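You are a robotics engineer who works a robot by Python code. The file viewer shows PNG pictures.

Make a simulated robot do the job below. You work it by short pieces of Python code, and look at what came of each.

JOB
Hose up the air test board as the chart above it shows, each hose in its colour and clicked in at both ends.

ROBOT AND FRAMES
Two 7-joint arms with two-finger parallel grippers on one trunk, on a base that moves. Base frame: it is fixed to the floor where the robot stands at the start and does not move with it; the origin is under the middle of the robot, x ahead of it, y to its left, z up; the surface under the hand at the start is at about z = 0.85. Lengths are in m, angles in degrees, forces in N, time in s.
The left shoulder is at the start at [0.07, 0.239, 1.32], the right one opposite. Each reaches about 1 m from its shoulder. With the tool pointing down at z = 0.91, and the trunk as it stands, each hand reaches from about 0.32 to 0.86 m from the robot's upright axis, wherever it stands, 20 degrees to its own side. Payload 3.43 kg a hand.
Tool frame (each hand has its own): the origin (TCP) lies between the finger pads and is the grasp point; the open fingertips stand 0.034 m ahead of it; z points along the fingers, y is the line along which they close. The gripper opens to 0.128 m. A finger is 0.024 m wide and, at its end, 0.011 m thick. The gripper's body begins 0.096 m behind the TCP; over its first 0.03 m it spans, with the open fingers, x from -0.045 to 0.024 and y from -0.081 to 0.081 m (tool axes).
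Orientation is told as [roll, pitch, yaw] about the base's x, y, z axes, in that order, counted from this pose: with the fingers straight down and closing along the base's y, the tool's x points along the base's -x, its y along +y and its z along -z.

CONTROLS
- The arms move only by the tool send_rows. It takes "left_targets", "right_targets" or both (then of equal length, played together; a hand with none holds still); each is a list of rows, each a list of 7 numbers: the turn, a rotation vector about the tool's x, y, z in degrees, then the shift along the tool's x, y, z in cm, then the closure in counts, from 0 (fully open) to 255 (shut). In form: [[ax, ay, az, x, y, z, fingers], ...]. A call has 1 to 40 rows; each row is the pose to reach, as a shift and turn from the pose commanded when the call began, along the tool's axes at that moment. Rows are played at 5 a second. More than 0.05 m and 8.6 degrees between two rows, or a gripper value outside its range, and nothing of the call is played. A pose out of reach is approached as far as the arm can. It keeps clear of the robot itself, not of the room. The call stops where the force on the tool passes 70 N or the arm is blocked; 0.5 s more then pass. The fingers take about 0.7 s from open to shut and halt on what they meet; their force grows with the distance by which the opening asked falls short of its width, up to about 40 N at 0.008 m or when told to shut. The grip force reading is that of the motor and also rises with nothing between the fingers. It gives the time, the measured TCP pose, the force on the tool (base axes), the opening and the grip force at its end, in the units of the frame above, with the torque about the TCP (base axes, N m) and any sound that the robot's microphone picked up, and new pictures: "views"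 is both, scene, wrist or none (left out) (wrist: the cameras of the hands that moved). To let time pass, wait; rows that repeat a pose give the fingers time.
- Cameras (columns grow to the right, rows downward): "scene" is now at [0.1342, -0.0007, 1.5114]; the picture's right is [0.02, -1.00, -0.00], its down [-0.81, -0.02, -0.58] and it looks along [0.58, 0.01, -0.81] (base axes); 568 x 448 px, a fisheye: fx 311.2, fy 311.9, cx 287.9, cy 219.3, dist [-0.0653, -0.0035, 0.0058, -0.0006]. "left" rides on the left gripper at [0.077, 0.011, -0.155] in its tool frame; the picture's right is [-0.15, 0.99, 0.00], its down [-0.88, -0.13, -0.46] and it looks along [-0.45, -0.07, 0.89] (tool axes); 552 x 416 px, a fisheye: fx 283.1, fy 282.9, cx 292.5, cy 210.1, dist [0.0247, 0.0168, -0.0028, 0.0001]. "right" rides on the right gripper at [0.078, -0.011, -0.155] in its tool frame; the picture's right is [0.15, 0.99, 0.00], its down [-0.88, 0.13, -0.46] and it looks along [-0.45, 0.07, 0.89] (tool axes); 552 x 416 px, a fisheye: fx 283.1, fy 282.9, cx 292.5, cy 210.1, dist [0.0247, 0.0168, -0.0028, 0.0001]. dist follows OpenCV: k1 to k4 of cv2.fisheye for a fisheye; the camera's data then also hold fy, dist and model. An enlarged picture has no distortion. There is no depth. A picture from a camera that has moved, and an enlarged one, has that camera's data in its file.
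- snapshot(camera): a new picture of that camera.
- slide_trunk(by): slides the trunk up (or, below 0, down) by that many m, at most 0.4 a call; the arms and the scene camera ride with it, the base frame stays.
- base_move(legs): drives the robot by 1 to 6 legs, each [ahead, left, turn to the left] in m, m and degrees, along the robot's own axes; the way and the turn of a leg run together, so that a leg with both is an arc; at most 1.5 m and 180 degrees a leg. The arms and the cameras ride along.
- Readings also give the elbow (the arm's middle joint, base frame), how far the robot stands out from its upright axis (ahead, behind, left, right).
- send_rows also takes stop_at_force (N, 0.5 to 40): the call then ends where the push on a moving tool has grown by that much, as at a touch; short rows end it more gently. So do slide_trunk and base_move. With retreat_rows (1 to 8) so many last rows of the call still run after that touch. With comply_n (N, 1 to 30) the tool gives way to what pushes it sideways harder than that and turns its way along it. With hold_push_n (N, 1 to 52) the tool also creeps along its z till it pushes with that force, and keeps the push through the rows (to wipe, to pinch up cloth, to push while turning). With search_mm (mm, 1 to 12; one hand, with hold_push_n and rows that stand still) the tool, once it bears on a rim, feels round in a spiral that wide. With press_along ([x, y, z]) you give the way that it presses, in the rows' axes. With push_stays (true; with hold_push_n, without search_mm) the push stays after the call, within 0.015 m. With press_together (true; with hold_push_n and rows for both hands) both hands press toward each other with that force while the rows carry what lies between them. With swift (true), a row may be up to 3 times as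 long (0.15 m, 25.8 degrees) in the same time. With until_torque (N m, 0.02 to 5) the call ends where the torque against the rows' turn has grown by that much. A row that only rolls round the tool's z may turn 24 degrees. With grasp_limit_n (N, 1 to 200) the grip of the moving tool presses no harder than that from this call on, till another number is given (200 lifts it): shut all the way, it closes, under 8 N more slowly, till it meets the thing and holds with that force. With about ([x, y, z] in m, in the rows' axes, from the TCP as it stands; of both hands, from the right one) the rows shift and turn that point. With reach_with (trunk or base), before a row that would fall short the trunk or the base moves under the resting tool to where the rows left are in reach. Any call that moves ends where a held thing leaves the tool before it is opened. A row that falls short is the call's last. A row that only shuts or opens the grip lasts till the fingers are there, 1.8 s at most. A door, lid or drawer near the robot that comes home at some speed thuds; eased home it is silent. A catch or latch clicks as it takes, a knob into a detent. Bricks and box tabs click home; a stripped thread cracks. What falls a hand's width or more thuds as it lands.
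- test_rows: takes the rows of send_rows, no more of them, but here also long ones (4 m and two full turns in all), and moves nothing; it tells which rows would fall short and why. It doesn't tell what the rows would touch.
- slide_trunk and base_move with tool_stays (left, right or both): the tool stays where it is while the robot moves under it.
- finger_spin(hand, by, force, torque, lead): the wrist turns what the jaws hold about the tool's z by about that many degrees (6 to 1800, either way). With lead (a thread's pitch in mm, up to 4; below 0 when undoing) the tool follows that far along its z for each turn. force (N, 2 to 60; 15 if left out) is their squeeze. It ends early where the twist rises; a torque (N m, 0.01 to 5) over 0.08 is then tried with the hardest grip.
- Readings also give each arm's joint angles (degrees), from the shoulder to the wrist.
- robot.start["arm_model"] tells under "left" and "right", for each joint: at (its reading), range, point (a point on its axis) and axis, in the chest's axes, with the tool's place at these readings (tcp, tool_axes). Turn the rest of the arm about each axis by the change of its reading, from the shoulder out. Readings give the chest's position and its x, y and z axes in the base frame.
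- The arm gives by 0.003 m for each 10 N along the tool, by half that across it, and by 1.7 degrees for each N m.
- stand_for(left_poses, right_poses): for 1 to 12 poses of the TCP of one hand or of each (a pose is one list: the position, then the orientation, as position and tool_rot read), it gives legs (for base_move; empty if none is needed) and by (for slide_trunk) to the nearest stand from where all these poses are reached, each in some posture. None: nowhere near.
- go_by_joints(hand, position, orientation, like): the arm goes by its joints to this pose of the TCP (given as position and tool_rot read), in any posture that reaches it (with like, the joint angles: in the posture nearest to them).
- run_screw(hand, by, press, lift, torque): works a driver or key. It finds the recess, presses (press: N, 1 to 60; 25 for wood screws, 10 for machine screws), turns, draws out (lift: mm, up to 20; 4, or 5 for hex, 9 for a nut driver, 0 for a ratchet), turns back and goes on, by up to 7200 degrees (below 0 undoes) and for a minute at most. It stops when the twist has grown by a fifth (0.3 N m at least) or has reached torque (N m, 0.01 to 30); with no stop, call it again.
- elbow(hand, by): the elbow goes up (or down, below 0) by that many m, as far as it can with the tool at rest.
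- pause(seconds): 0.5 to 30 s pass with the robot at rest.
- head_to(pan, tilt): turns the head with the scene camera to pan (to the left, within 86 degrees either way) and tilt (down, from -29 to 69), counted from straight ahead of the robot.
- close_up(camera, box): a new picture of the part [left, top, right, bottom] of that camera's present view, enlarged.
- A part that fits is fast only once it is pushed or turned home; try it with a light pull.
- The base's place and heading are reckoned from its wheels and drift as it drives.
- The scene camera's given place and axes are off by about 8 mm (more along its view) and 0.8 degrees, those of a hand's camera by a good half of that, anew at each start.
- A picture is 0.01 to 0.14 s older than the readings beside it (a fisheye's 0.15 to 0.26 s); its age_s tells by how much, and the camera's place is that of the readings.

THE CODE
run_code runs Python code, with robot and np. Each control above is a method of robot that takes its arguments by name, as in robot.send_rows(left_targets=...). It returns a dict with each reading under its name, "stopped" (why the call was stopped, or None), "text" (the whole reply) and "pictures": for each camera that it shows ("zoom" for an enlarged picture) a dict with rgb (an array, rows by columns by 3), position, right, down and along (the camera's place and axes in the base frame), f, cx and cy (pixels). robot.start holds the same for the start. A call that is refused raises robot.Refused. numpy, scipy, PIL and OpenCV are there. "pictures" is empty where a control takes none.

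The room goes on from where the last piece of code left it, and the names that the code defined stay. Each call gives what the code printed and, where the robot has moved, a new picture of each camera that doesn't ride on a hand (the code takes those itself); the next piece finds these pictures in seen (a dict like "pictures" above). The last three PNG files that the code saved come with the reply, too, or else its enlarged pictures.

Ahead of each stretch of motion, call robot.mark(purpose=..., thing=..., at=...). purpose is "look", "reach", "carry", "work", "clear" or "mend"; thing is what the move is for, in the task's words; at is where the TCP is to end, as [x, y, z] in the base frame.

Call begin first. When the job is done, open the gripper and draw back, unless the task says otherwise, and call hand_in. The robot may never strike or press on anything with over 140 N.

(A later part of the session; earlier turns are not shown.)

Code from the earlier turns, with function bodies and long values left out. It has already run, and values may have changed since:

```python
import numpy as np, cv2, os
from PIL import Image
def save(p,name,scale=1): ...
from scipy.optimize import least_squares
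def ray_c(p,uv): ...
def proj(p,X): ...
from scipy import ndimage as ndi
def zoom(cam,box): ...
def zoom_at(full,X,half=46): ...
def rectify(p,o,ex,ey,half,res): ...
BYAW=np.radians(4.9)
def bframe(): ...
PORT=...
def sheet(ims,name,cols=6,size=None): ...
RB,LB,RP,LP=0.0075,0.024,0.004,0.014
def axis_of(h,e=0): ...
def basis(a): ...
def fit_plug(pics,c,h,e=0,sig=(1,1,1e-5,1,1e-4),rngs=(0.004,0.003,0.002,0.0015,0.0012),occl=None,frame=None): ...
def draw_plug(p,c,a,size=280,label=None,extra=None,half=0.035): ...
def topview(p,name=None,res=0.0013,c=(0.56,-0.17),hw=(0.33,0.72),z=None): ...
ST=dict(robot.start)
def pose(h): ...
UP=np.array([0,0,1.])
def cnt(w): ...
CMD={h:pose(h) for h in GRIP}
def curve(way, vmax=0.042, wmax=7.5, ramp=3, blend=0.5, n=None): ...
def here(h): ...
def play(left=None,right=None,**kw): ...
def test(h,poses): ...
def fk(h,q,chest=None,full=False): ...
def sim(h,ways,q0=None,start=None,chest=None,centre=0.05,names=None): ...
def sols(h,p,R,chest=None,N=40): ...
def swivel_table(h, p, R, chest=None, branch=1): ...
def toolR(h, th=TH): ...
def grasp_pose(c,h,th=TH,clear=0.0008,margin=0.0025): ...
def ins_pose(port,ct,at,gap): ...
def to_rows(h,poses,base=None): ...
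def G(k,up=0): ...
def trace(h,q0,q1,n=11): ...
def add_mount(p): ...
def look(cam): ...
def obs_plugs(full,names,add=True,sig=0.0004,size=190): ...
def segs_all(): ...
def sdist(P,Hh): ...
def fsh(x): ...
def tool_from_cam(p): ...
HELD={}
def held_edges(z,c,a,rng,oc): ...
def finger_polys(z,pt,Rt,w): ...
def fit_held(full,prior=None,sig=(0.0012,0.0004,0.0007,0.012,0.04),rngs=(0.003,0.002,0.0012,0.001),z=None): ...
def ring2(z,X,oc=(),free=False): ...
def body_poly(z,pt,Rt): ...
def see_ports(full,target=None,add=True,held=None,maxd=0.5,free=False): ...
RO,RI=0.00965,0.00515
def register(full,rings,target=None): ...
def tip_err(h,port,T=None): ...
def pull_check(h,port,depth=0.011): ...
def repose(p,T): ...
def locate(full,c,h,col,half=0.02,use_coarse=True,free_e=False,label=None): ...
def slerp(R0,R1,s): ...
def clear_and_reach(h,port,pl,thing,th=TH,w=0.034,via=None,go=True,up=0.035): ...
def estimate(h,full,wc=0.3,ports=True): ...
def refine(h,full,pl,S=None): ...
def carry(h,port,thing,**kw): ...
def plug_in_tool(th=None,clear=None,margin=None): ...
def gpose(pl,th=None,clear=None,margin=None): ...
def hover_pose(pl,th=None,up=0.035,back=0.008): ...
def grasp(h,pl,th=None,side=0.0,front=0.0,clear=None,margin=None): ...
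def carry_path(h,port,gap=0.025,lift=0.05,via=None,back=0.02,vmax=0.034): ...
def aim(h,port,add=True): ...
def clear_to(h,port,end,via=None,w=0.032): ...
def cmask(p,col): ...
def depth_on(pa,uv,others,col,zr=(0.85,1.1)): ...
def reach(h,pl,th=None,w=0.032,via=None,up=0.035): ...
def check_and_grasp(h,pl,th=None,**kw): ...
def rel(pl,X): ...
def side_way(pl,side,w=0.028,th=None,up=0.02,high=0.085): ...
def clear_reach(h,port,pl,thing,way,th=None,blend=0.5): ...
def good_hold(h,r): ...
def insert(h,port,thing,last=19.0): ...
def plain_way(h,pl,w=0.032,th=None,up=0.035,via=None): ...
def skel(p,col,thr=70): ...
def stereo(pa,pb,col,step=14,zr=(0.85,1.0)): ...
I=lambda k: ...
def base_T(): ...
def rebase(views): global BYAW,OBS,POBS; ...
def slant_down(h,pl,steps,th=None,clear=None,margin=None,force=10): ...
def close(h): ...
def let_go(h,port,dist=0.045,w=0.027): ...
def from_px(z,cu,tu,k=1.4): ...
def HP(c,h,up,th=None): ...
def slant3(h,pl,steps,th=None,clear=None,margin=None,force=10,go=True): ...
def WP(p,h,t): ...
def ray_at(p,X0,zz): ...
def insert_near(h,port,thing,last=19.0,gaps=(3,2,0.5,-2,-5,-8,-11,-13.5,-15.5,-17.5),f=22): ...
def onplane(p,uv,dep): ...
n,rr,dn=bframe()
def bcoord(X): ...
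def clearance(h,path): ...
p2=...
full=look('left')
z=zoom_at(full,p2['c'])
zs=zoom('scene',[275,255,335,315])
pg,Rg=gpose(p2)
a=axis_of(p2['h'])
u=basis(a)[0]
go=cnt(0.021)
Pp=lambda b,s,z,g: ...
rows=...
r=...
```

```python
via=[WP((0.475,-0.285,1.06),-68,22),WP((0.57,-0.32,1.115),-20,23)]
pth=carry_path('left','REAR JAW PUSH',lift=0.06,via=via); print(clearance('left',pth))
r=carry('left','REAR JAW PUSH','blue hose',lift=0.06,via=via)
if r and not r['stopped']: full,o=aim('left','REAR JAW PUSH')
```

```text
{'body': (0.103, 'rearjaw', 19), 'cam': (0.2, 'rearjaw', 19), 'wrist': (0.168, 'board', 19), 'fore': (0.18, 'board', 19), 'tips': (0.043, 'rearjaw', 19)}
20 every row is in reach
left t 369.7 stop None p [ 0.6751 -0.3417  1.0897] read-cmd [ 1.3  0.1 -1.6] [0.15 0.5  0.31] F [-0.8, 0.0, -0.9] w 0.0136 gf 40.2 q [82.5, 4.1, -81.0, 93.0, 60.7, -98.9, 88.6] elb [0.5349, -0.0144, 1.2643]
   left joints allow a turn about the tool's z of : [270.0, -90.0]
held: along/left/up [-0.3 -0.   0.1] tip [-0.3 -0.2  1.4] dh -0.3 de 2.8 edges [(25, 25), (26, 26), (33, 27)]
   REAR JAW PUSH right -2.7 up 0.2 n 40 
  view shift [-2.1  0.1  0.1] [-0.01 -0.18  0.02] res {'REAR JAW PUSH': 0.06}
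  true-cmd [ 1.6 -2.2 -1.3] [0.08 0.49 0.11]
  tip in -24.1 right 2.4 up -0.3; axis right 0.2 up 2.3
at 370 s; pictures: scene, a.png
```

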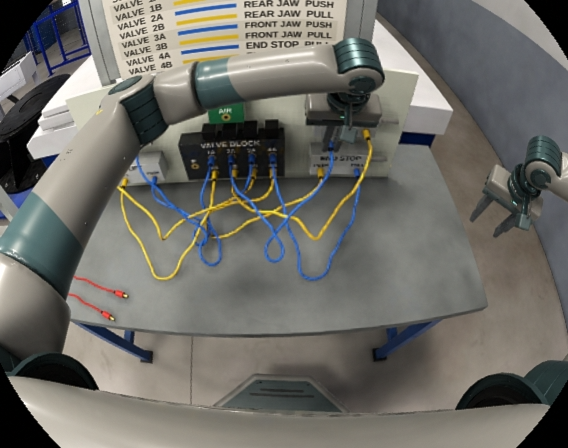

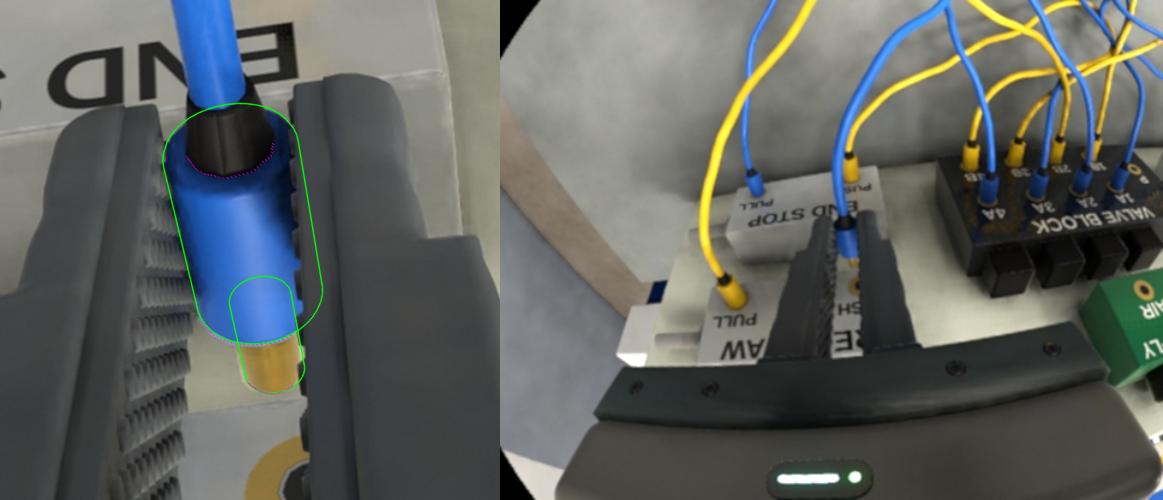

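```python
h='left'; port='REAR JAW PUSH'; full=look(h); pt,Rt=tool_from_cam(full); z=zoom_at(full,pt+Rt@HELD[h][0])
hf=HELD[h]
for i in range(2): hf,im=fit_held(full,prior=hf,sig=(0.0012,0.0004,0.0007,0.02,0.1),z=z); print(np.round(hf[0]*1e3,1),'th',np.degrees(np.arctan2(hf[1][2],-hf[1][0])))
hf2,_=fit_held(full,prior=hf,sig=(0.01,0.01,0.01,0.05,0.1),z=z); print('free',np.round(hf2[0]*1e3,1),np.degrees(np.arctan2(hf2[1][2],-hf2[1][0])))
o,ims=see_ports(full,held=hf,add=False,maxd=0.36)
for k in('P','AIR'):
    zz=zoom_at(full,PORT[k])
    if zz is not None:
        r_,im_=ring2(zz,PORT[k],[],False); ims.append(im_)
        if r_: o[k]=r_; e=r_['X']-PORT[k]; print(k,r_['n'],np.round(e*1e3,1))
T=register(full,o,port); HELD[h]=hf; print(tip_err(h,port,T)); print(tip_err(h,port)); print(tip_err(h,port,pose(h)))
sheet(ims+[im],'a.png',4,size=(330,330))
```

```text
held: along/left/up [-0.   0.   0.1] tip [-0.  -0.   0.1] dh -0.2 de 0.0 edges [(25, 25), (27, 27), (33, 30)]
[-3.6  0.2 32.1] th 19.332409025637382
held: along/left/up [-0.1  0.   0.1] tip [-0.1 -0.   0.1] dh -0.0 de -0.0 edges [(25, 25), (27, 27), (33, 29)]
[-3.6  0.2 32.1] th 19.34852169517737
held: along/left/up [-2.5  0.3  2.5] tip [-2.5  0.2  2.1] dh -0.0 de -0.8 edges [(25, 25), (26, 26), (33, 26)]
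free [-2.   0.4 28.9] 20.192860340836923
   REAR JAW PUSH right -2.7 up 0.2 n 39 
P 99 [-0.2  2.8  0.5]
AIR 119 [-0.1  1.7  0.1]
  view shift [-0.7  0.3  0.1] [-0.04 -0.15 -0.08] res {'P': 0.56, 'AIR': 0.07}
tip in -23.6 right 1.2 up -0.0; axis right 0.3 up 2.4
tip in -24.2 right 2.4 up -0.2; axis right 0.4 up 2.4
tip in -24.3 right -0.1 up -0.5; axis right 0.2 up 2.4
at 370 s; pictures: a.png
```

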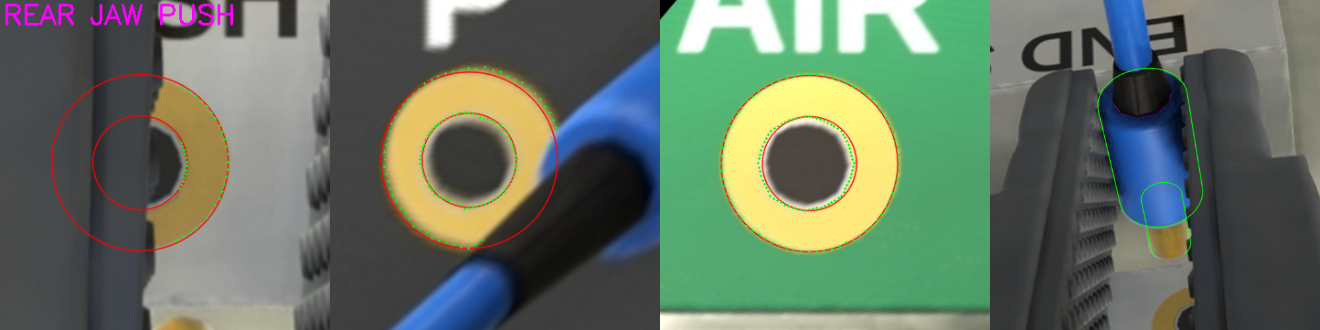

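```python
o[port]['n']=45; T=register(full,o,port); CMD[h]=T; print(tip_err(h,port))
ok=insert('left','REAR JAW PUSH','blue hose'); print(ok)
full=look('left'); z=zoom_at(full,PORT[port],46); save(z,'a.png',1)
```

```text
view shift [-1.9 -0.2 -1.1] [-0.06 -0.18 -0.01] res {'REAR JAW PUSH': 0.09, 'P': 0.35, 'AIR': 0.13}
tip in -24.9 right 2.3 up 0.4; axis right 0.4 up 2.4
left t 373.2 stop None p [ 0.7147 -0.3368  1.0927] read-cmd [-4.8  1.5  0.8] [-0.13  0.44 -0.09] F [-14.3, 0.9, 0.1] w 0.0136 gf 39.8 q [82.8, 3.4, -79.4, 83.2, 62.6, -96.2, 80.5] elb [0.5365, -0.0199, 1.267]
   left joints allow a turn about the tool's z of : [250.0, -110.0]
   heard : snap
  tip in 14.2 right -1.8 up 0.5; axis right 0.1 up -0.4
left t 374.2 stop None p [ 0.7129 -0.3376  1.0908] read-cmd [ 2.2  1.4 -1.1] [-0.23 -0.67  0.15] F [3.9, 0.2, 2.4] w 0.0136 gf 39.8 q [82.7, 3.7, -79.5, 85.1, 61.6, -96.5, 82.0] elb [0.5353, -0.0184, 1.2641]
   left_mean force : [1.34, 0.22, 0.8]
   right_mean force : [0.33, 0.28, 0.34]
   left joints allow a turn about the tool's z of : [260.0, -100.0]
pull 1.4 N, now 3.9; tip in 12.8 right -1.2 up -0.6; axis right -0.1 up 0.7
True
at 374 s; pictures: scene, a.png
```

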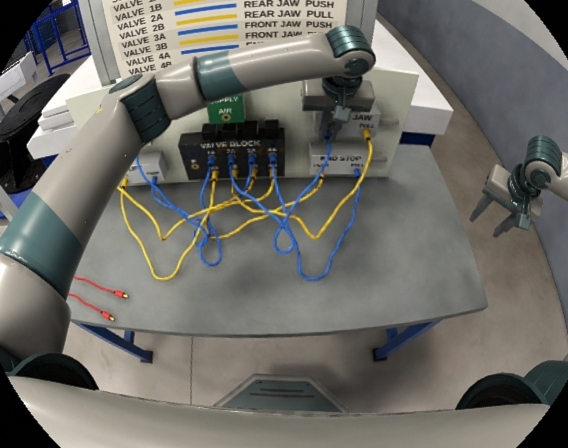

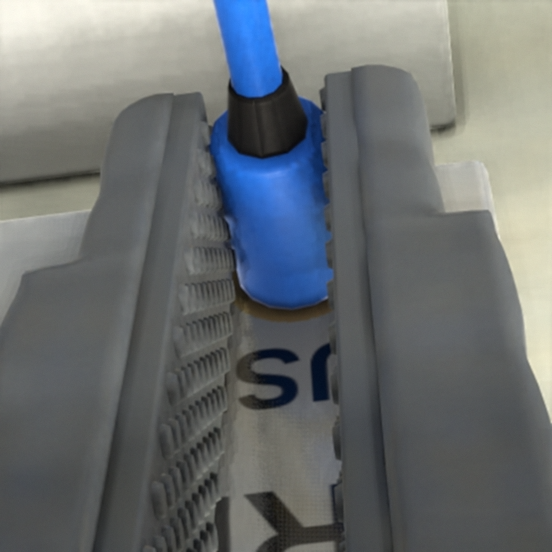

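```python
S=look('scene'); rb,i2=locate(S,(0.331,0.174),np.radians(-105),'r',label='Rb',half=0.008)
g=cnt(0.032)
via=[(np.array([0.635,-0.31,1.175]),toolR(np.radians(-2),19),g),(np.array([0.53,-0.06,1.14]),toolR(np.radians(-45),16),g),(np.array([0.41,0.12,1.04]),toolR(np.radians(-88),20),g)]
way=plain_way('left',rb,w=0.032,via=via); first,w1=let_go('left','REAR JAW PUSH'); sim('left',[w1]+way)
r=clear_reach('left','REAR JAW PUSH',rb,'red hose, first plug',way)
if r and not r['stopped']:
    full=look('left'); estimate('left',full); p2,im=refine('left',full,rb); sheet([im,full['rgb']],'a.png',2,size=(550,480))
```

```text
scene Rb [0.3311 0.1744 0.8581] h -105.4 e 0.0 129 105
0 [ 88.   3. -80.  87.  68. -98.  85.] err 0.000 0.0 elbow [ 0.54 -0.02  1.3 ]
1 [ 93.  10. -81. 101.  76. -98.  87.] err 0.000 0.0 elbow [0.54 0.03 1.34]
2 [ 92.  53. -83. 133.  88. -82.  35.] err 0.000 0.0 elbow [0.39 0.31 1.33]
3 [ 71.  89. -82. 134.  97. -68. -47.] err 0.000 0.0 elbow [0.15 0.41 1.31]
4 [ 56.  99. -87. 125. 103. -56. -84.] err 0.000 0.0 elbow [0.08 0.41 1.34]
5 [ 52.  95. -88. 122. 102. -55. -90.] err 0.000 0.0 elbow [0.11 0.41 1.32]
24 every row is in reach
left t 375.6 stop None p [ 0.7124 -0.3361  1.0904] read-cmd [ 1.7  2.9 -1.5] [-0.05 -0.56  0.21] F [0.5, -0.1, -0.7] w 0.0274 gf 0.0 q [82.7, 3.6, -79.6, 85.0, 61.5, -96.5, 82.0] elb [0.5381, -0.018, 1.2653]
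   left_mean force : [0.82, 0.27, -0.09]
   right_mean force : [0.2, 0.16, 0.06]
   left joints allow a turn about the tool's z of : [260.0, -100.0]
left t 381.6 stop None p [0.3369 0.2013 0.9196] read-cmd [-0.4  4.5 -2.2] [-0.1   0.03  0.11] F [0.6, 0.1, 0.2] w 0.0314 gf 0.1 q [50.8, 95.4, -87.0, 121.6, 102.3, -54.3, -90.9] elb [0.1046, 0.4171, 1.3191]
   left joints allow a turn about the tool's z of : [80.0, -260.0]
  cam-cmd [-0.3  1.7 -2.3] read-cmd [-0.4  4.5 -2.2]
left  [0.3315 0.1719 0.8581] h -105.8 e 0.0 80 78
  hand vs scene: along 2.3 left 1.1 dh -0.4
at 382 s; pictures: scene, a.png
```

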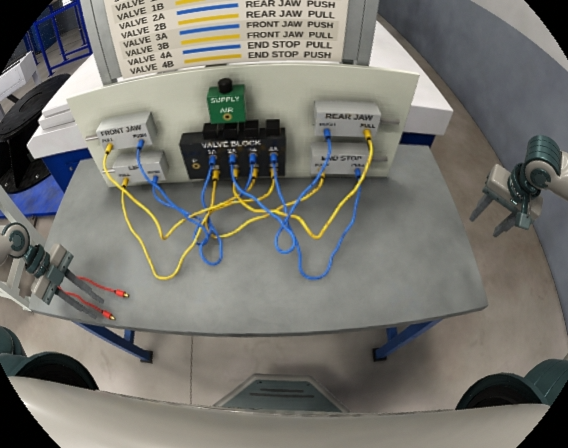

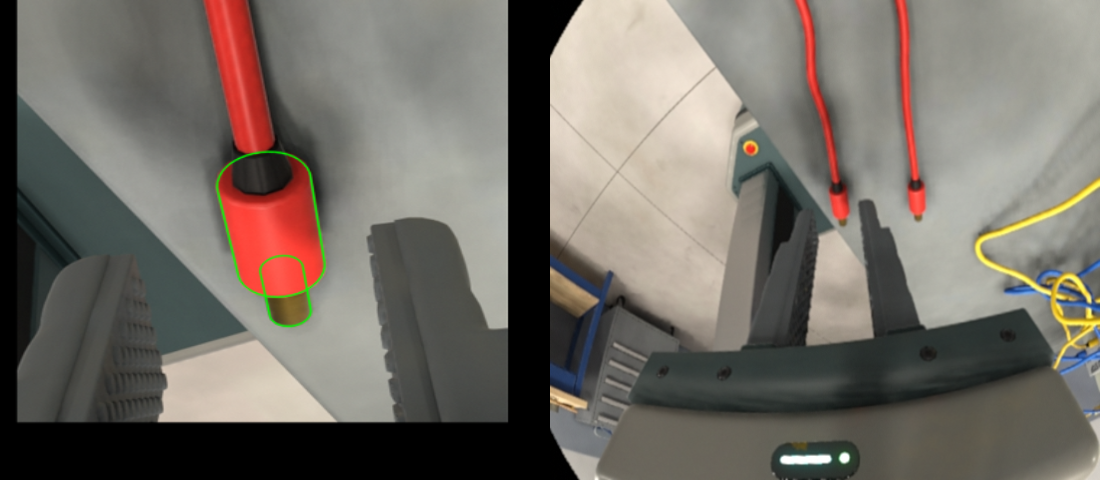

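```python
r,hf,im=grasp('left',p2); HELD['left']=hf; print(good_hold('left',r),hf); Image.fromarray(im).save('a.png')
p0,R0=CMD['left']; pe,Re=ins_pose(PORT['P'],*HELD['left'],0.025)
W1=[here('left'),WP(p0+np.array([0.004,-0.012,0.022]),-104,24),WP((0.358,0.06,0.915),-96,20),WP((0.39,-0.05,0.92),-88,15)]
W2=[WP((0.47,-0.075,1.02),-55,14),WP((0.575,-0.045,1.06),-12,20),(pe-n*0.022+UP*0.03,Re,255),(pe,Re,255)]
sim('left',W1[1:]+W2)
path=curve(W1+W2,vmax=0.032,wmax=7,ramp=3,blend=0.6); print(len(path),test('left',path))
```

```text
left t 383.3 stop None p [0.3352 0.1872 0.8866] read-cmd [-0.7 -0.2 -0.2] [-0.19  0.05 -0.2 ] F [-0.5, -0.1, 2.3] w 0.0129 gf 40.0 q [48.2, 91.9, -88.8, 120.4, 99.1, -50.4, -89.5] elb [0.1245, 0.4145, 1.3022]
   left_mean force : [-0.09, 0.34, 0.48]
   right_mean force : [0.2, 0.05, 0.06]
   left joints allow a turn about the tool's z of : [80.0, -260.0]
held: along/left/up [-0.8  0.  -0.1] tip [-0.8  0.1  0.8] dh 0.1 de 2.0 edges [(24, 24), (26, 26), (33, 32)]
True (array([-0.001 ,  0.    ,  0.0322]), array([-0.9204,  0.0025,  0.3911]))
0 [ 48.  92. -85. 124.  97. -53. -82.] err 0.000 0.0 elbow [0.12 0.42 1.31]
1 [ 46.  80. -79. 137.  73. -58. -41.] err 0.000 0.0 elbow [0.19 0.4  1.25]
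2 [ 48.  59. -77. 141.  61. -77.  -9.] err 0.000 0.0 elbow [0.3  0.34 1.15]
3 [ 63.  51. -71. 140.  70. -89.  29.] err 0.000 0.0 elbow [0.38 0.3  1.19]
4 [ 72.  49. -74. 130.  64. -91.  65.] err 0.000 0.0 elbow [0.4  0.29 1.23]
5 [ 70.  47. -77. 121.  55. -89.  75.] err 0.000 0.0 elbow [0.41 0.28 1.21]
6 [ 68.  46. -79. 116.  52. -85.  73.] err 0.000 0.0 elbow [0.41 0.27 1.2 ]
26 every row is in reach
at 383 s; pictures: scene, a.png
```

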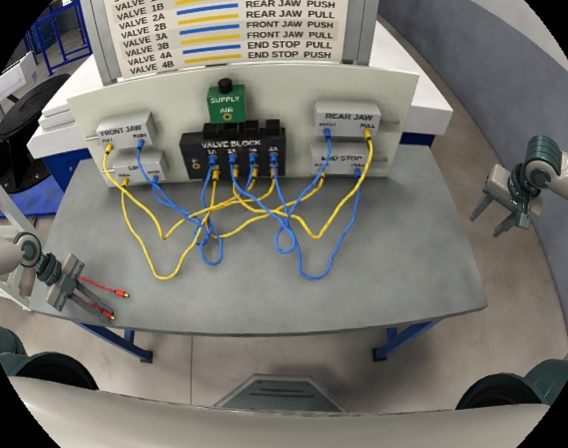

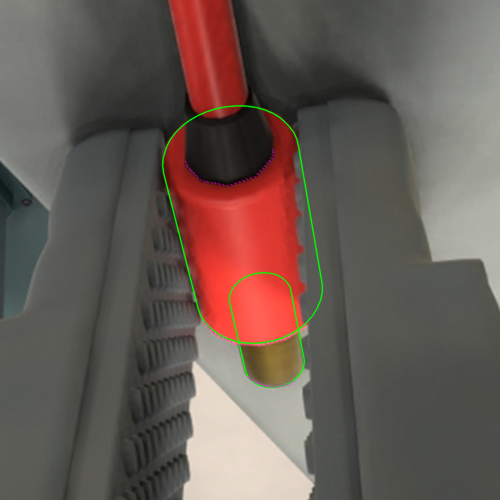

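```python
robot.mark(purpose='carry',thing='red hose to P',at=ins_pose(PORT['P'],*HELD['left'],-LP)[0].tolist())
W1[-1]=WP((0.39,-0.05,0.925),-88,15)
r=play(left=curve(W1,vmax=0.03,wmax=7,ramp=2.5,blend=0.6))
S=look('scene'); topview(S,'a.png'); L=look('left'); save(L,'b.png',1)
```

```text
left t 386.7 stop None p [ 0.3887 -0.0505  0.9242] read-cmd [-1.3 -0.5 -0.8] [ 0.1  0.  -0.2] F [0.1, -0.6, -0.8] w 0.013 gf 39.7 q [58.6, 59.8, -88.5, 142.8, 61.1, -72.3, -4.9] elb [0.3159, 0.3411, 1.1843]
   left joints allow a turn about the tool's z of : [190.0, -200.0]
at 387 s; pictures: scene, a.png, b.png
```

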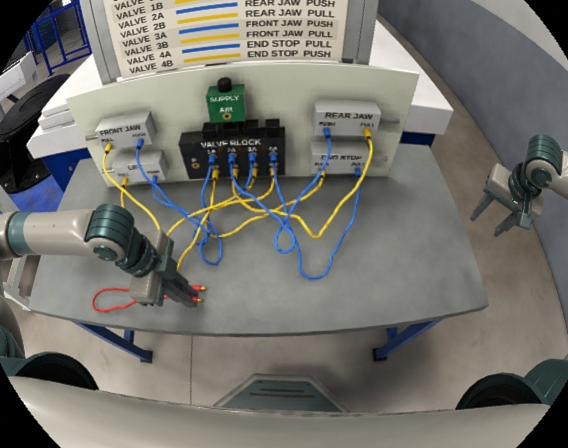

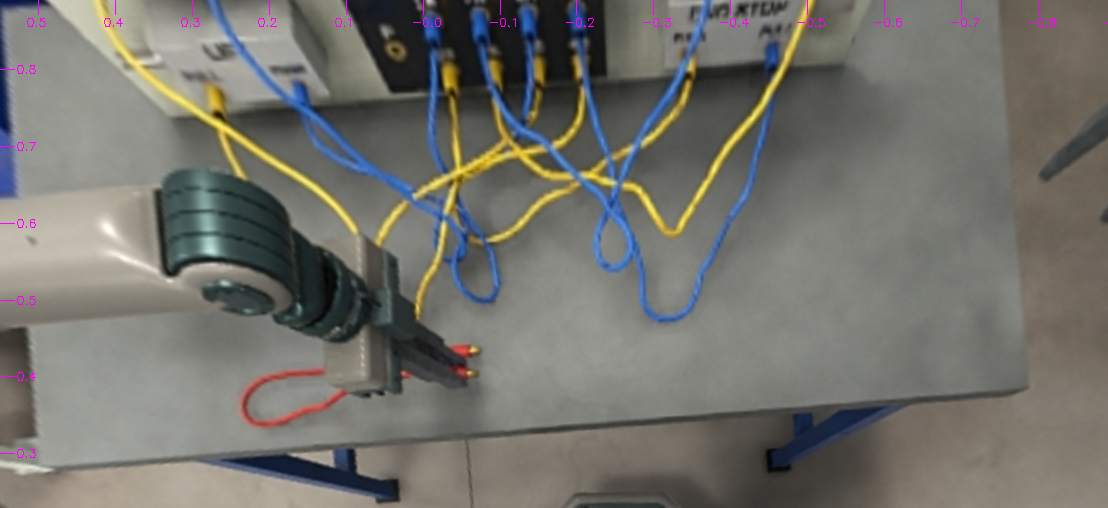

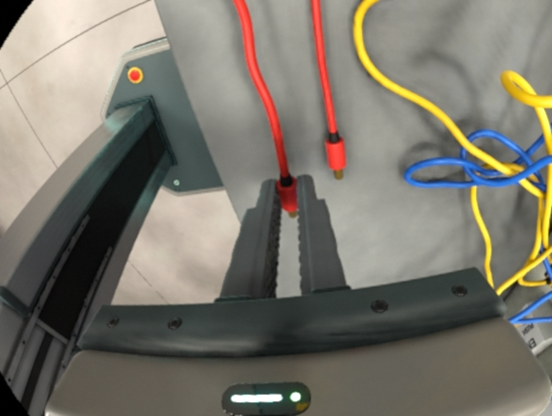

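```python
W=[here('left'),WP((0.408,-0.125,0.945),-80,14),WP((0.485,-0.115,1.035),-50,14),WP((0.58,-0.05,1.06),-12,20),(pe-n*0.022+UP*0.03,Re,255),(pe,Re,255)]
path=curve(W,vmax=0.03,wmax=7,ramp=2.5,blend=0.5); t=test('left',path); print(len(path),t)
if 'every row' in t:
    r=play(left=path)
    if not r['stopped']: full,o=aim('left','P')
```

```text
19 every row is in reach
left t 391.2 stop None p [ 0.6557 -0.0198  0.986 ] read-cmd [ 0.1  0.1 -0.8] [ 0.28 -0.06 -0.17] F [-0.3, 0.1, -0.1] w 0.013 gf 39.6 q [63.1, 45.6, -72.6, 116.9, 50.4, -88.6, 70.6] elb [0.3997, 0.2695, 1.1791]
   left joints allow a turn about the tool's z of : [270.0, -130.0]
held: along/left/up [-0.1 -0.   0.1] tip [-0.1 -0.1  0.1] dh -0.2 de 0.0 edges [(24, 19), (26, 26), (33, 28)]
  view shift [0. 0. 0.] [0. 0. 0.] res {}
  true-cmd [-0.1 -1.6 -1.4] [ 0.15  0.01 -0.23]
  tip in -25.3 right 1.8 up -1.3; axis right 0.4 up 0.0
at 391 s; pictures: scene, a.png
```

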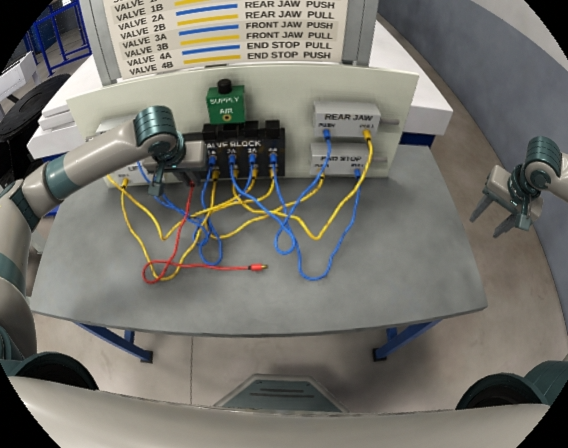

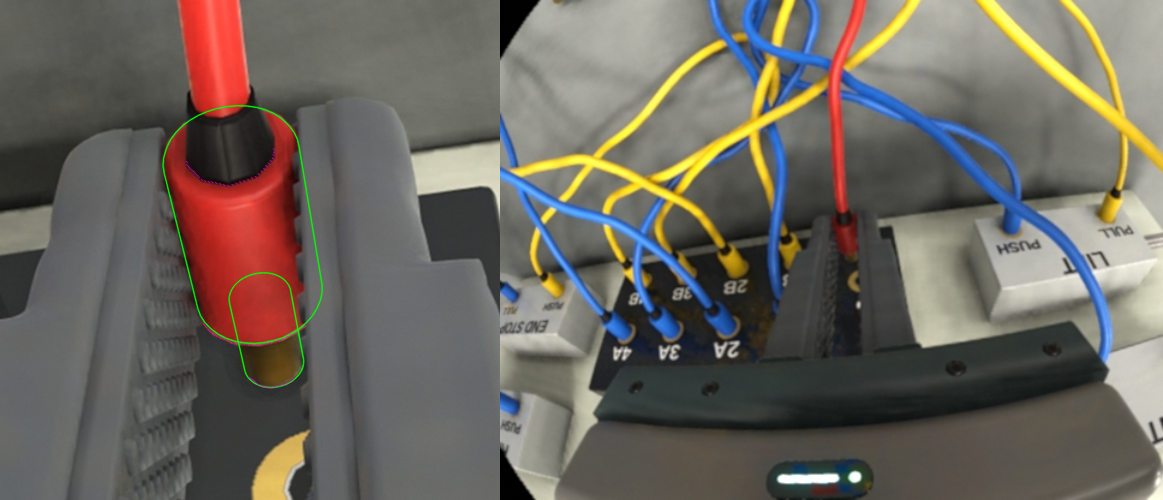

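```python
h='left'; port='P'; full=look(h); n,rr,dn=bframe(); ims=[]; land={}
for k in('2A','2B','3A','4A','4B','LIFT PUSH','LIFT PULL'):
    c=PORT[k]-n*LB/2; z=zoom_at(full,c); r_=fit_plug([z],c,BYAW,0,sig=(1e-5,1,1,1e-4,1e-4),frame=np.array([n,rr,UP]).T,rngs=(0.003,0.002,0.0015,0.0012))
    if r_: e=r_['c']-c; print(k,'right %.1f up %.1f'%(e@rr*1e3,e[2]*1e3),r_['n'],r_['good']); ims.append(draw_plug(z,r_['c'],r_['a'],330,k,half=0.03)); land[k]=(r_,z)
zP=zoom_at(full,PORT['P']); ims.append(zP['rgb']); sheet(ims,'a.png',4,size=(330,330))
```

```text
2A right -1.2 up -1.4 65 61
2B right -1.2 up -0.5 65 56
3A right -1.9 up -1.8 75 35
4A right -0.4 up -2.2 89 67
4B right -1.4 up -1.4 54 43
LIFT PUSH right -0.5 up -2.1 49 31
LIFT PULL right 0.0 up -1.5 89 49
at 391 s; pictures: a.png
```

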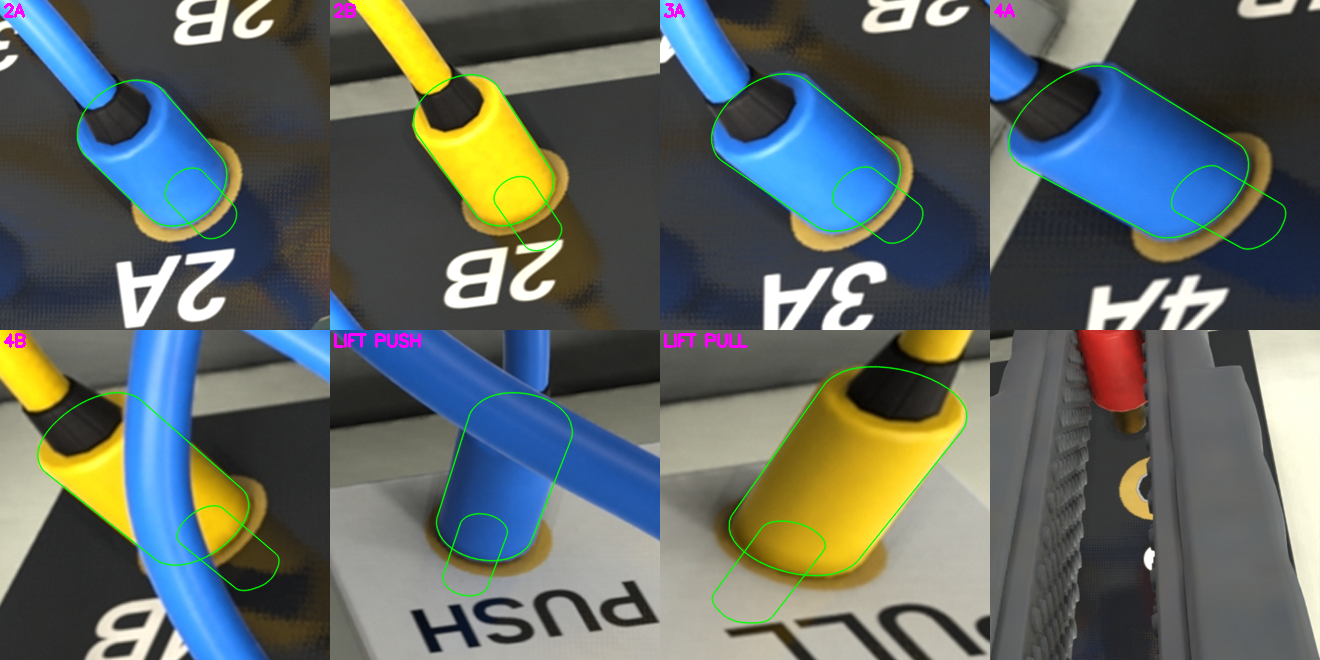

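```python
def arc_fit(z,X,angs,c0=(0,0)):
    n,r,d=bframe(); res=0.0001; im,N=rectify(z,X,r,d,0.018,res); f=ndi.gaussian_filter(im.astype(float),(1.2,1.2,0)); b=np.minimum(f[...,0],f[...,1]*1.25)-f[...,2]
    c=np.array([N,N],float)+np.array(c0)/0.1
    for rng in(0.0028,0.0012,0.0007):
        Pn=[]
        for a in np.radians(angs):
            t=(RO+np.arange(-rng-.0003,rng+.0003,0.00003))/res; v=-ndi.map_coordinates(b,[c[1]+t*np.sin(a),c[0]+t*np.cos(a)],order=1); gr=ndi.gaussian_filter1d(v,4,order=1); k=np.argmax(gr)
            if k<8 or k>len(t)-9 or v[min(k+12,len(t)-1)]-v[max(k-12,0)]<25: continue
            Pn.append(c+t[k]*np.array([np.cos(a),np.sin(a)]))
        if len(Pn)<8: return None,im
        Pn=np.array(Pn); ft=least_squares(lambda w:np.hypot(*(Pn-w).T)-RO/res,c,loss='cauchy',f_scale=1.5); c=ft.x
    im=im.copy(); cv2.circle(im,(int(c[0]*16),int(c[1]*16)),int(RO/res*16),(255,0,0),1,cv2.LINE_AA,4)
    for p_ in Pn: cv2.circle(im,(int(p_[0]),int(p_[1])),1,(0,255,0),-1)
    Xc=X+(c[0]-N)*res*r+(c[1]-N)*res*d
    return dict(X=Xc,n=int((np.abs(ft.fun)<2.5).sum()),ray=ray_c(z,proj(z,Xc))),im
o={}; ims=[]
for k,z,angs in(('P',zP,np.arange(-75,76,3)),('2A',land['2A'][1],np.arange(170,330,3)),('2B',land['2B'][1],np.arange(170,340,3)),('4A',land['4A'][1],np.arange(150,300,3)),('LIFT PULL',land['LIFT PULL'][1],np.arange(220,370,3)),('LIFT PUSH',land['LIFT PUSH'][1],np.arange(200,360,3))):
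    r_,im=arc_fit(z,PORT[k],angs); ims.append(im)
    if r_: e=r_['X']-PORT[k]; print(k,'right %.1f up %.1f'%(e@rr*1e3,e[2]*1e3),r_['n']); o[k]=r_
sheet(ims,'a.png',3,size=(361,361))
oo={k:dict(v,n=60) for k,v in o.items() if v['n']>=20}; T=register(full,oo,'P'); print(tip_err(h,'P',T)); print(tip_err(h,'P')); print(tip_err(h,'P',pose(h)))
```

```text
P right -1.3 up -1.0 51
2A right -1.5 up -1.1 54
2B right -1.3 up -1.1 57
4A right -1.6 up -1.1 50
LIFT PULL right -0.5 up -1.1 50
LIFT PUSH right -0.7 up -1.0 54
  view shift [-1.1  0.7 -1.2] [-0.05  0.    0.01] res {'P': 0.11, '2A': 0.03, '2B': 0.09, '4A': 0.07, 'LIFT PULL': 0.21, 'LIFT PUSH': 0.12}
tip in -25.8 right 2.9 up 0.1; axis right 0.5 up 0.1
tip in -25.3 right 1.8 up -1.3; axis right 0.4 up 0.0
tip in -25.0 right -0.0 up -0.7; axis right 0.4 up 0.1
at 391 s; pictures: a.png
```

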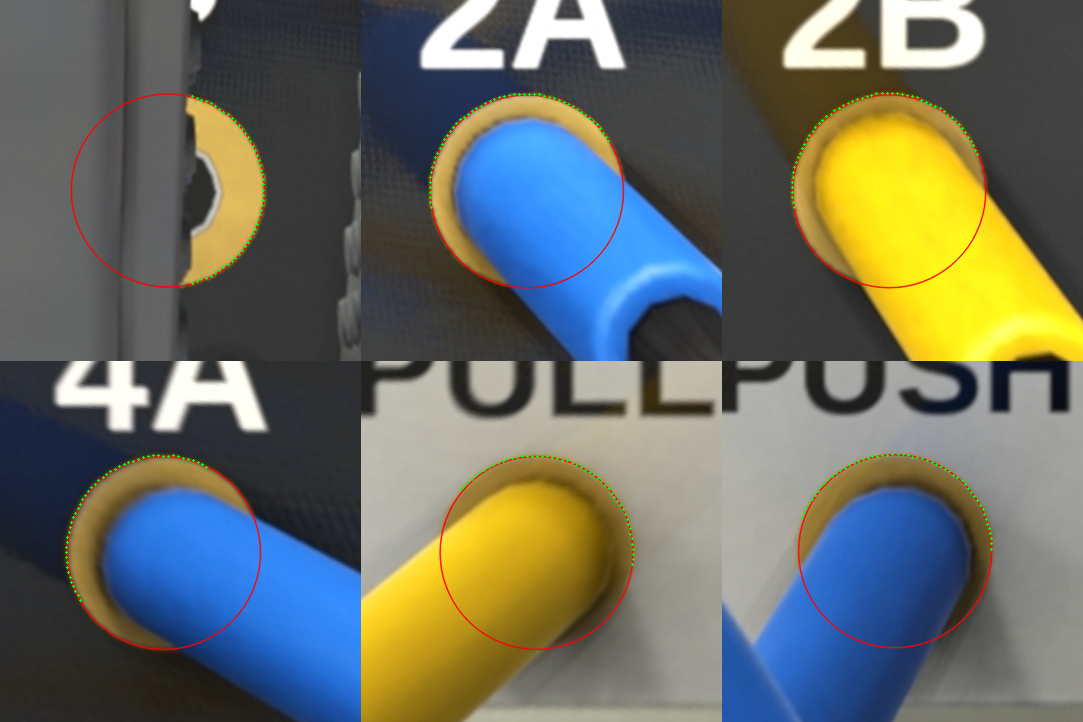

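```python
CMD[h]=T
ok=insert('left','P','red hose'); print(ok)
S=look('scene'); topview(S,'a.png')
```

```text
left t 394.2 stop None p [ 0.6959 -0.0148  0.9851] read-cmd [-3.7  1.7 -1.6] [-0.23  0.6  -0.08] F [-11.8, 0.4, -0.6] w 0.013 gf 39.8 q [65.3, 43.6, -72.7, 108.7, 52.7, -85.8, 66.0] elb [0.4184, 0.2577, 1.1866]
   left joints allow a turn about the tool's z of : [260.0, -150.0]
   heard : snap
  tip in 15.1 right -1.8 up -2.1; axis right 0.1 up -0.6
left t 395.3 stop None p [ 0.694  -0.0149  0.9855] read-cmd [ 3.2  2.3 -1.2] [-0.23 -0.5   0.28] F [6.7, 0.9, -1.8] w 0.013 gf 40.4 q [64.9, 44.1, -72.7, 110.2, 51.3, -85.8, 67.2] elb [0.415, 0.261, 1.1827]
   left_mean force : [4.44, 1.43, -1.4]
   right_mean force : [-0.36, 0.52, -0.5]
   left joints allow a turn about the tool's z of : [270.0, -140.0]
pull 4.5 N, now 6.8; tip in 13.8 right -2.0 up -0.9; axis right -0.3 up 0.5
True
at 395 s; pictures: scene, a.png
```

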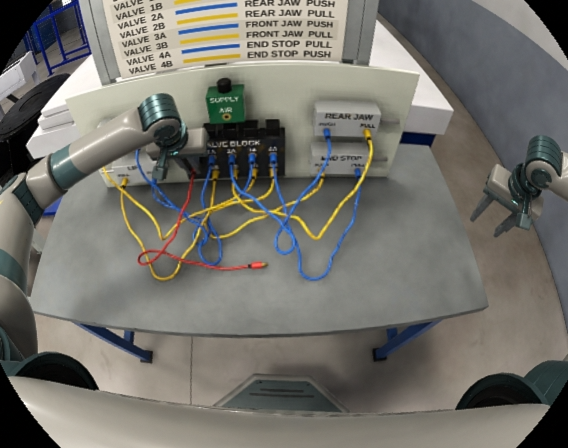

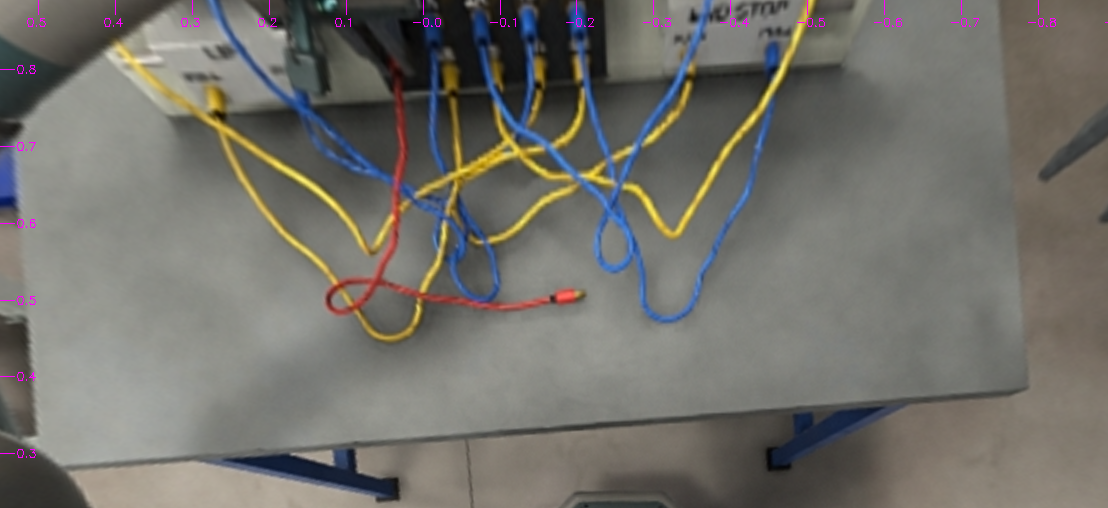

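```python
ra,im=locate(S,(0.503,-0.187),np.radians(-85),'r',half=0.012,free_e=True)
Z=zoom('scene',[125,195,305,305]); Image.fromarray(Z['rgb']).resize((Z['rgb'].shape[1]*2,Z['rgb'].shape[0]*2),Image.LANCZOS).save('a.png'); Image.fromarray(im).save('b.png')
L=look('left'); save(L,'c.png',2)
```

```text
scene  [ 0.5012 -0.1869  0.8581] h -80.3 e -1.1 109 109
at 395 s; pictures: a.png, b.png, c.png
```

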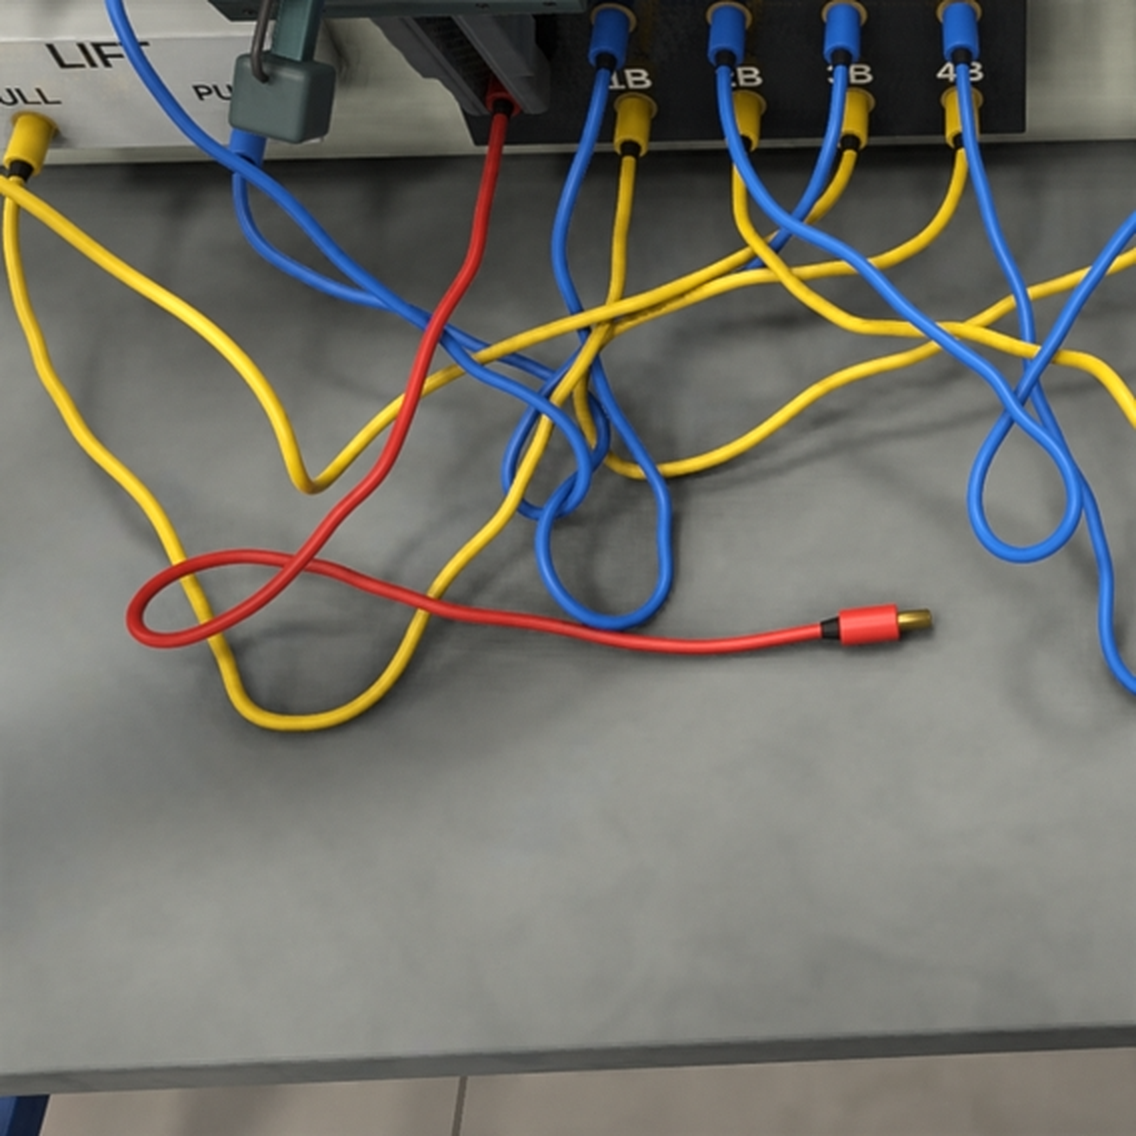

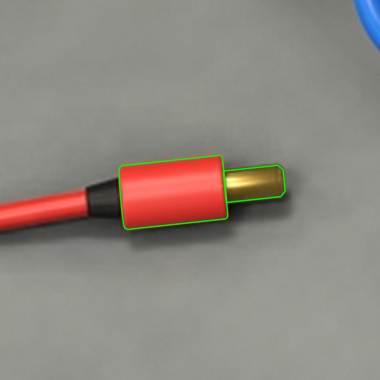

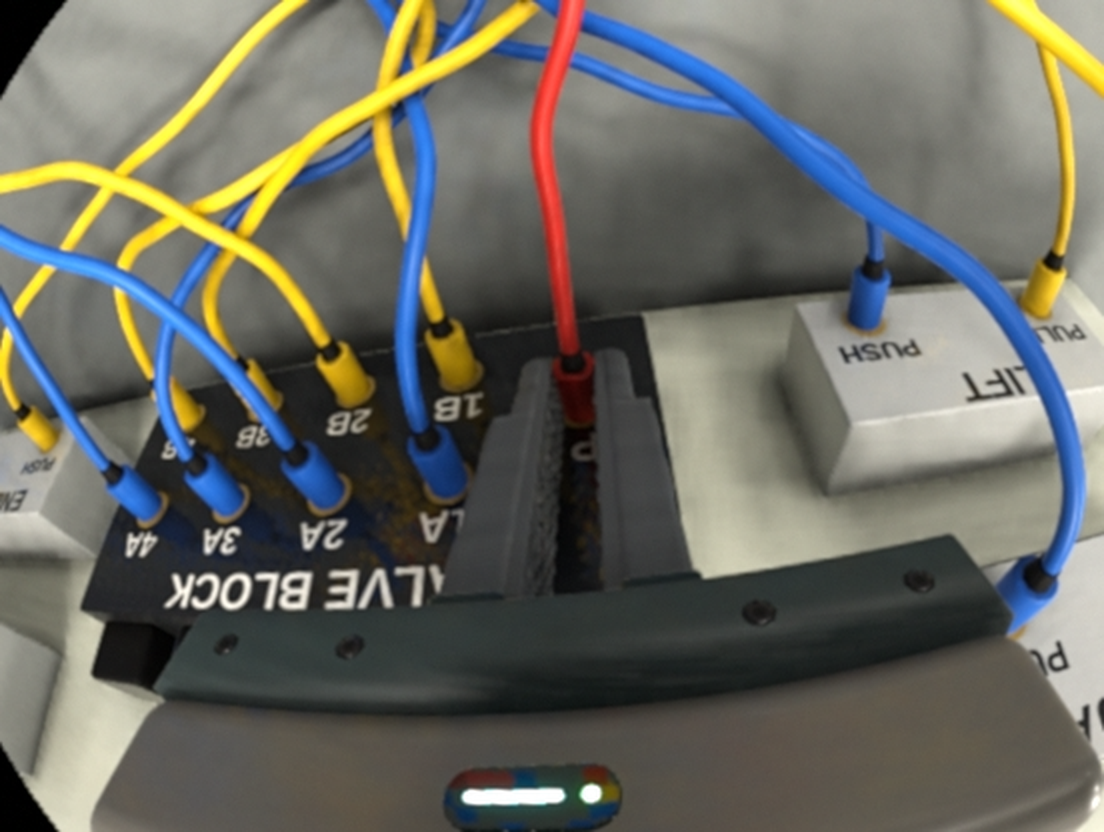

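```python
ra['e']=0; ra['a']=axis_of(ra['h']); g=cnt(0.03)
via=[(np.array([0.625,-0.035,1.075]),toolR(np.radians(-8),21),g),(np.array([0.52,-0.125,1.05]),toolR(np.radians(-62),22),g)]
way=plain_way('left',ra,w=0.03,via=via)
r=clear_reach('left','P',ra,'red hose, free plug',way)
if r and not r['stopped']:
    full=look('left'); estimate('left',full); p2,im=refine('left',full,ra); sheet([im,full['rgb']],'a.png',2,size=(550,480))
```

```text
17 every row is in reach
left t 397.4 stop None p [ 0.6931 -0.0144  0.9862] read-cmd [ 2.3  2.8 -0.5] [-0.19  0.    0.32] F [0.5, 0.5, -0.3] w 0.0273 gf 0.1 q [65.0, 43.9, -72.6, 109.7, 51.8, -86.0, 66.8] elb [0.413, 0.2618, 1.1832]
   left_mean force : [0.1, 0.01, -0.05]
   right_mean force : [0.05, -0.03, -0.05]
   left joints allow a turn about the tool's z of : [270.0, -150.0]
left t 401.5 stop None p [ 0.4971 -0.163   0.9222] read-cmd [-0.2  1.   0.4] [-0.1  -0.02  0.29] F [0.4, 0.6, -0.6] w 0.0293 gf 0.0 q [56.9, 44.4, -80.8, 126.5, 62.9, -67.0, -0.6] elb [0.3874, 0.2622, 1.1385]
   left joints allow a turn about the tool's z of : [220.0, -200.0]
  cam-cmd [ 2.9 -0.6 -0.5] read-cmd [-0.2  1.   0.4]
left  [ 0.5031 -0.1882  0.8581] h -80.9 e 0.0 79 79
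  hand vs scene: along 1.6 left 1.7 dh -0.6
at 401 s; pictures: scene, a.png
```

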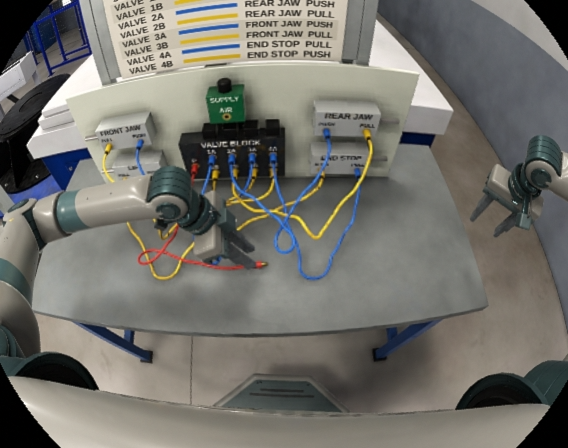

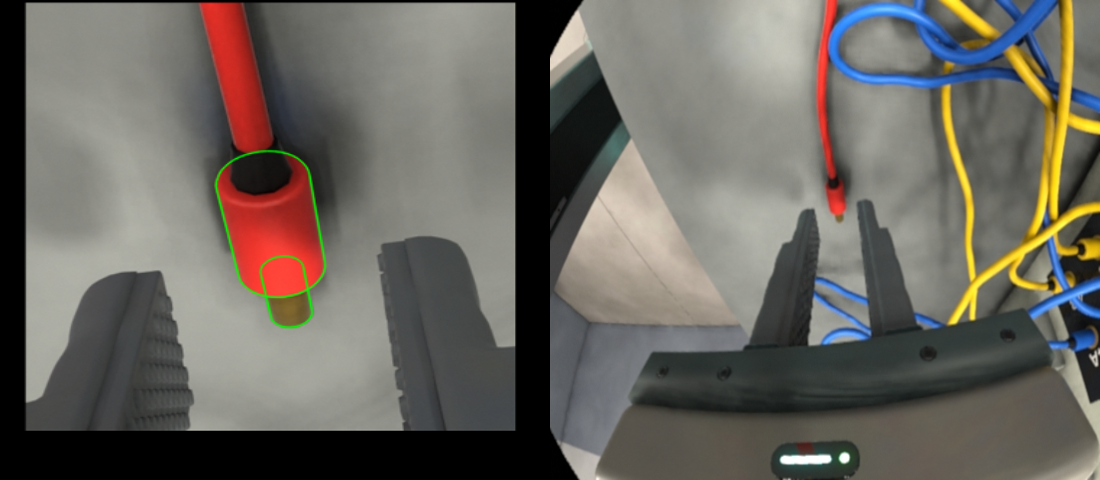

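```python
r,hf,im=grasp('left',p2); HELD['left']=hf; ok=good_hold('left',r); print(ok,hf); Image.fromarray(im).save('b.png')
if ok:
    p0,R0=CMD['left']; pe,Re=ins_pose(PORT['AIR'],*HELD['left'],0.025)
    W=[here('left'),(p0+np.array([-0.022,0.003,0.055]),toolR(np.radians(-83),23),255),WP((0.485,-0.165,1.06),-65,18),WP((0.565,-0.135,1.14),-20,21),(pe-n*0.03+UP*0.006,slerp(R0,Re,.97),255),(pe,Re,255)]
    path=curve(W,vmax=0.032,wmax=7,ramp=3,blend=0.6); t=test('left',path); print(len(path),t,clearance('left',path))
    if 'every row' in t:
        robot.mark(purpose='carry',thing='red hose to AIR',at=ins_pose(PORT['AIR'],*HELD['left'],-LP)[0].tolist()); r=play(left=path)
        if not r['stopped']: full,o=aim('left','AIR')
```

```text
left t 403.2 stop None p [ 0.5007 -0.1715  0.8874] read-cmd [0.2 1.  0.6] [-0.01  0.09 -0.06] F [-0.2, 0.6, -0.3] w 0.0136 gf 40.4 q [54.2, 42.5, -82.2, 122.8, 60.1, -64.7, -2.6] elb [0.3868, 0.2493, 1.1195]
   left_mean force : [-0.19, -0.3, -0.18]
   right_mean force : [0.01, 0.33, 0.24]
   left joints allow a turn about the tool's z of : [220.0, -210.0]
held: along/left/up [-0.3  0.3 -0.1] tip [-0.3  0.5  0.2] dh 0.5 de 0.6 edges [(25, 25), (27, 27), (33, 30)]
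True (array([-0.0014,  0.0003,  0.0324]), array([-0.911 ,  0.0083,  0.4124]))
19 every row is in reach {'body': (0.116, 'board', 18), 'cam': (0.234, 'board', 18), 'wrist': (0.19, 'board', 18), 'fore': (0.202, 'board', 18), 'tips': (0.09, 'board', 18)}
left t 407.5 stop None p [ 0.661  -0.1199  1.1357] read-cmd [-0.8 -0.1  0.7] [0.09 0.07 0.18] F [-0.3, 0.0, -0.8] w 0.0136 gf 39.8 q [82.2, 33.2, -74.1, 116.7, 64.3, -100.8, 81.4] elb [0.4826, 0.197, 1.2743]
   left joints allow a turn about the tool's z of : [260.0, -100.0]
held: along/left/up [ 0.  -0.1  0. ] tip [ 0.  -0.3  0.1] dh -0.4 de 0.1 edges [(26, 26), (28, 28), (33, 29)]
   AIR right -1.6 up 0.2 n 54 
  view shift [-1.1  0.   0. ] [-0.   -0.1   0.01] res {'AIR': 0.03}
  true-cmd [-0.5 -0.8  0.3] [ 0.07 -0.14  0.18]
  tip in -25.5 right 0.9 up 0.5; axis right 0.2 up 0.2
at 408 s; pictures: scene, b.png, a.png
```

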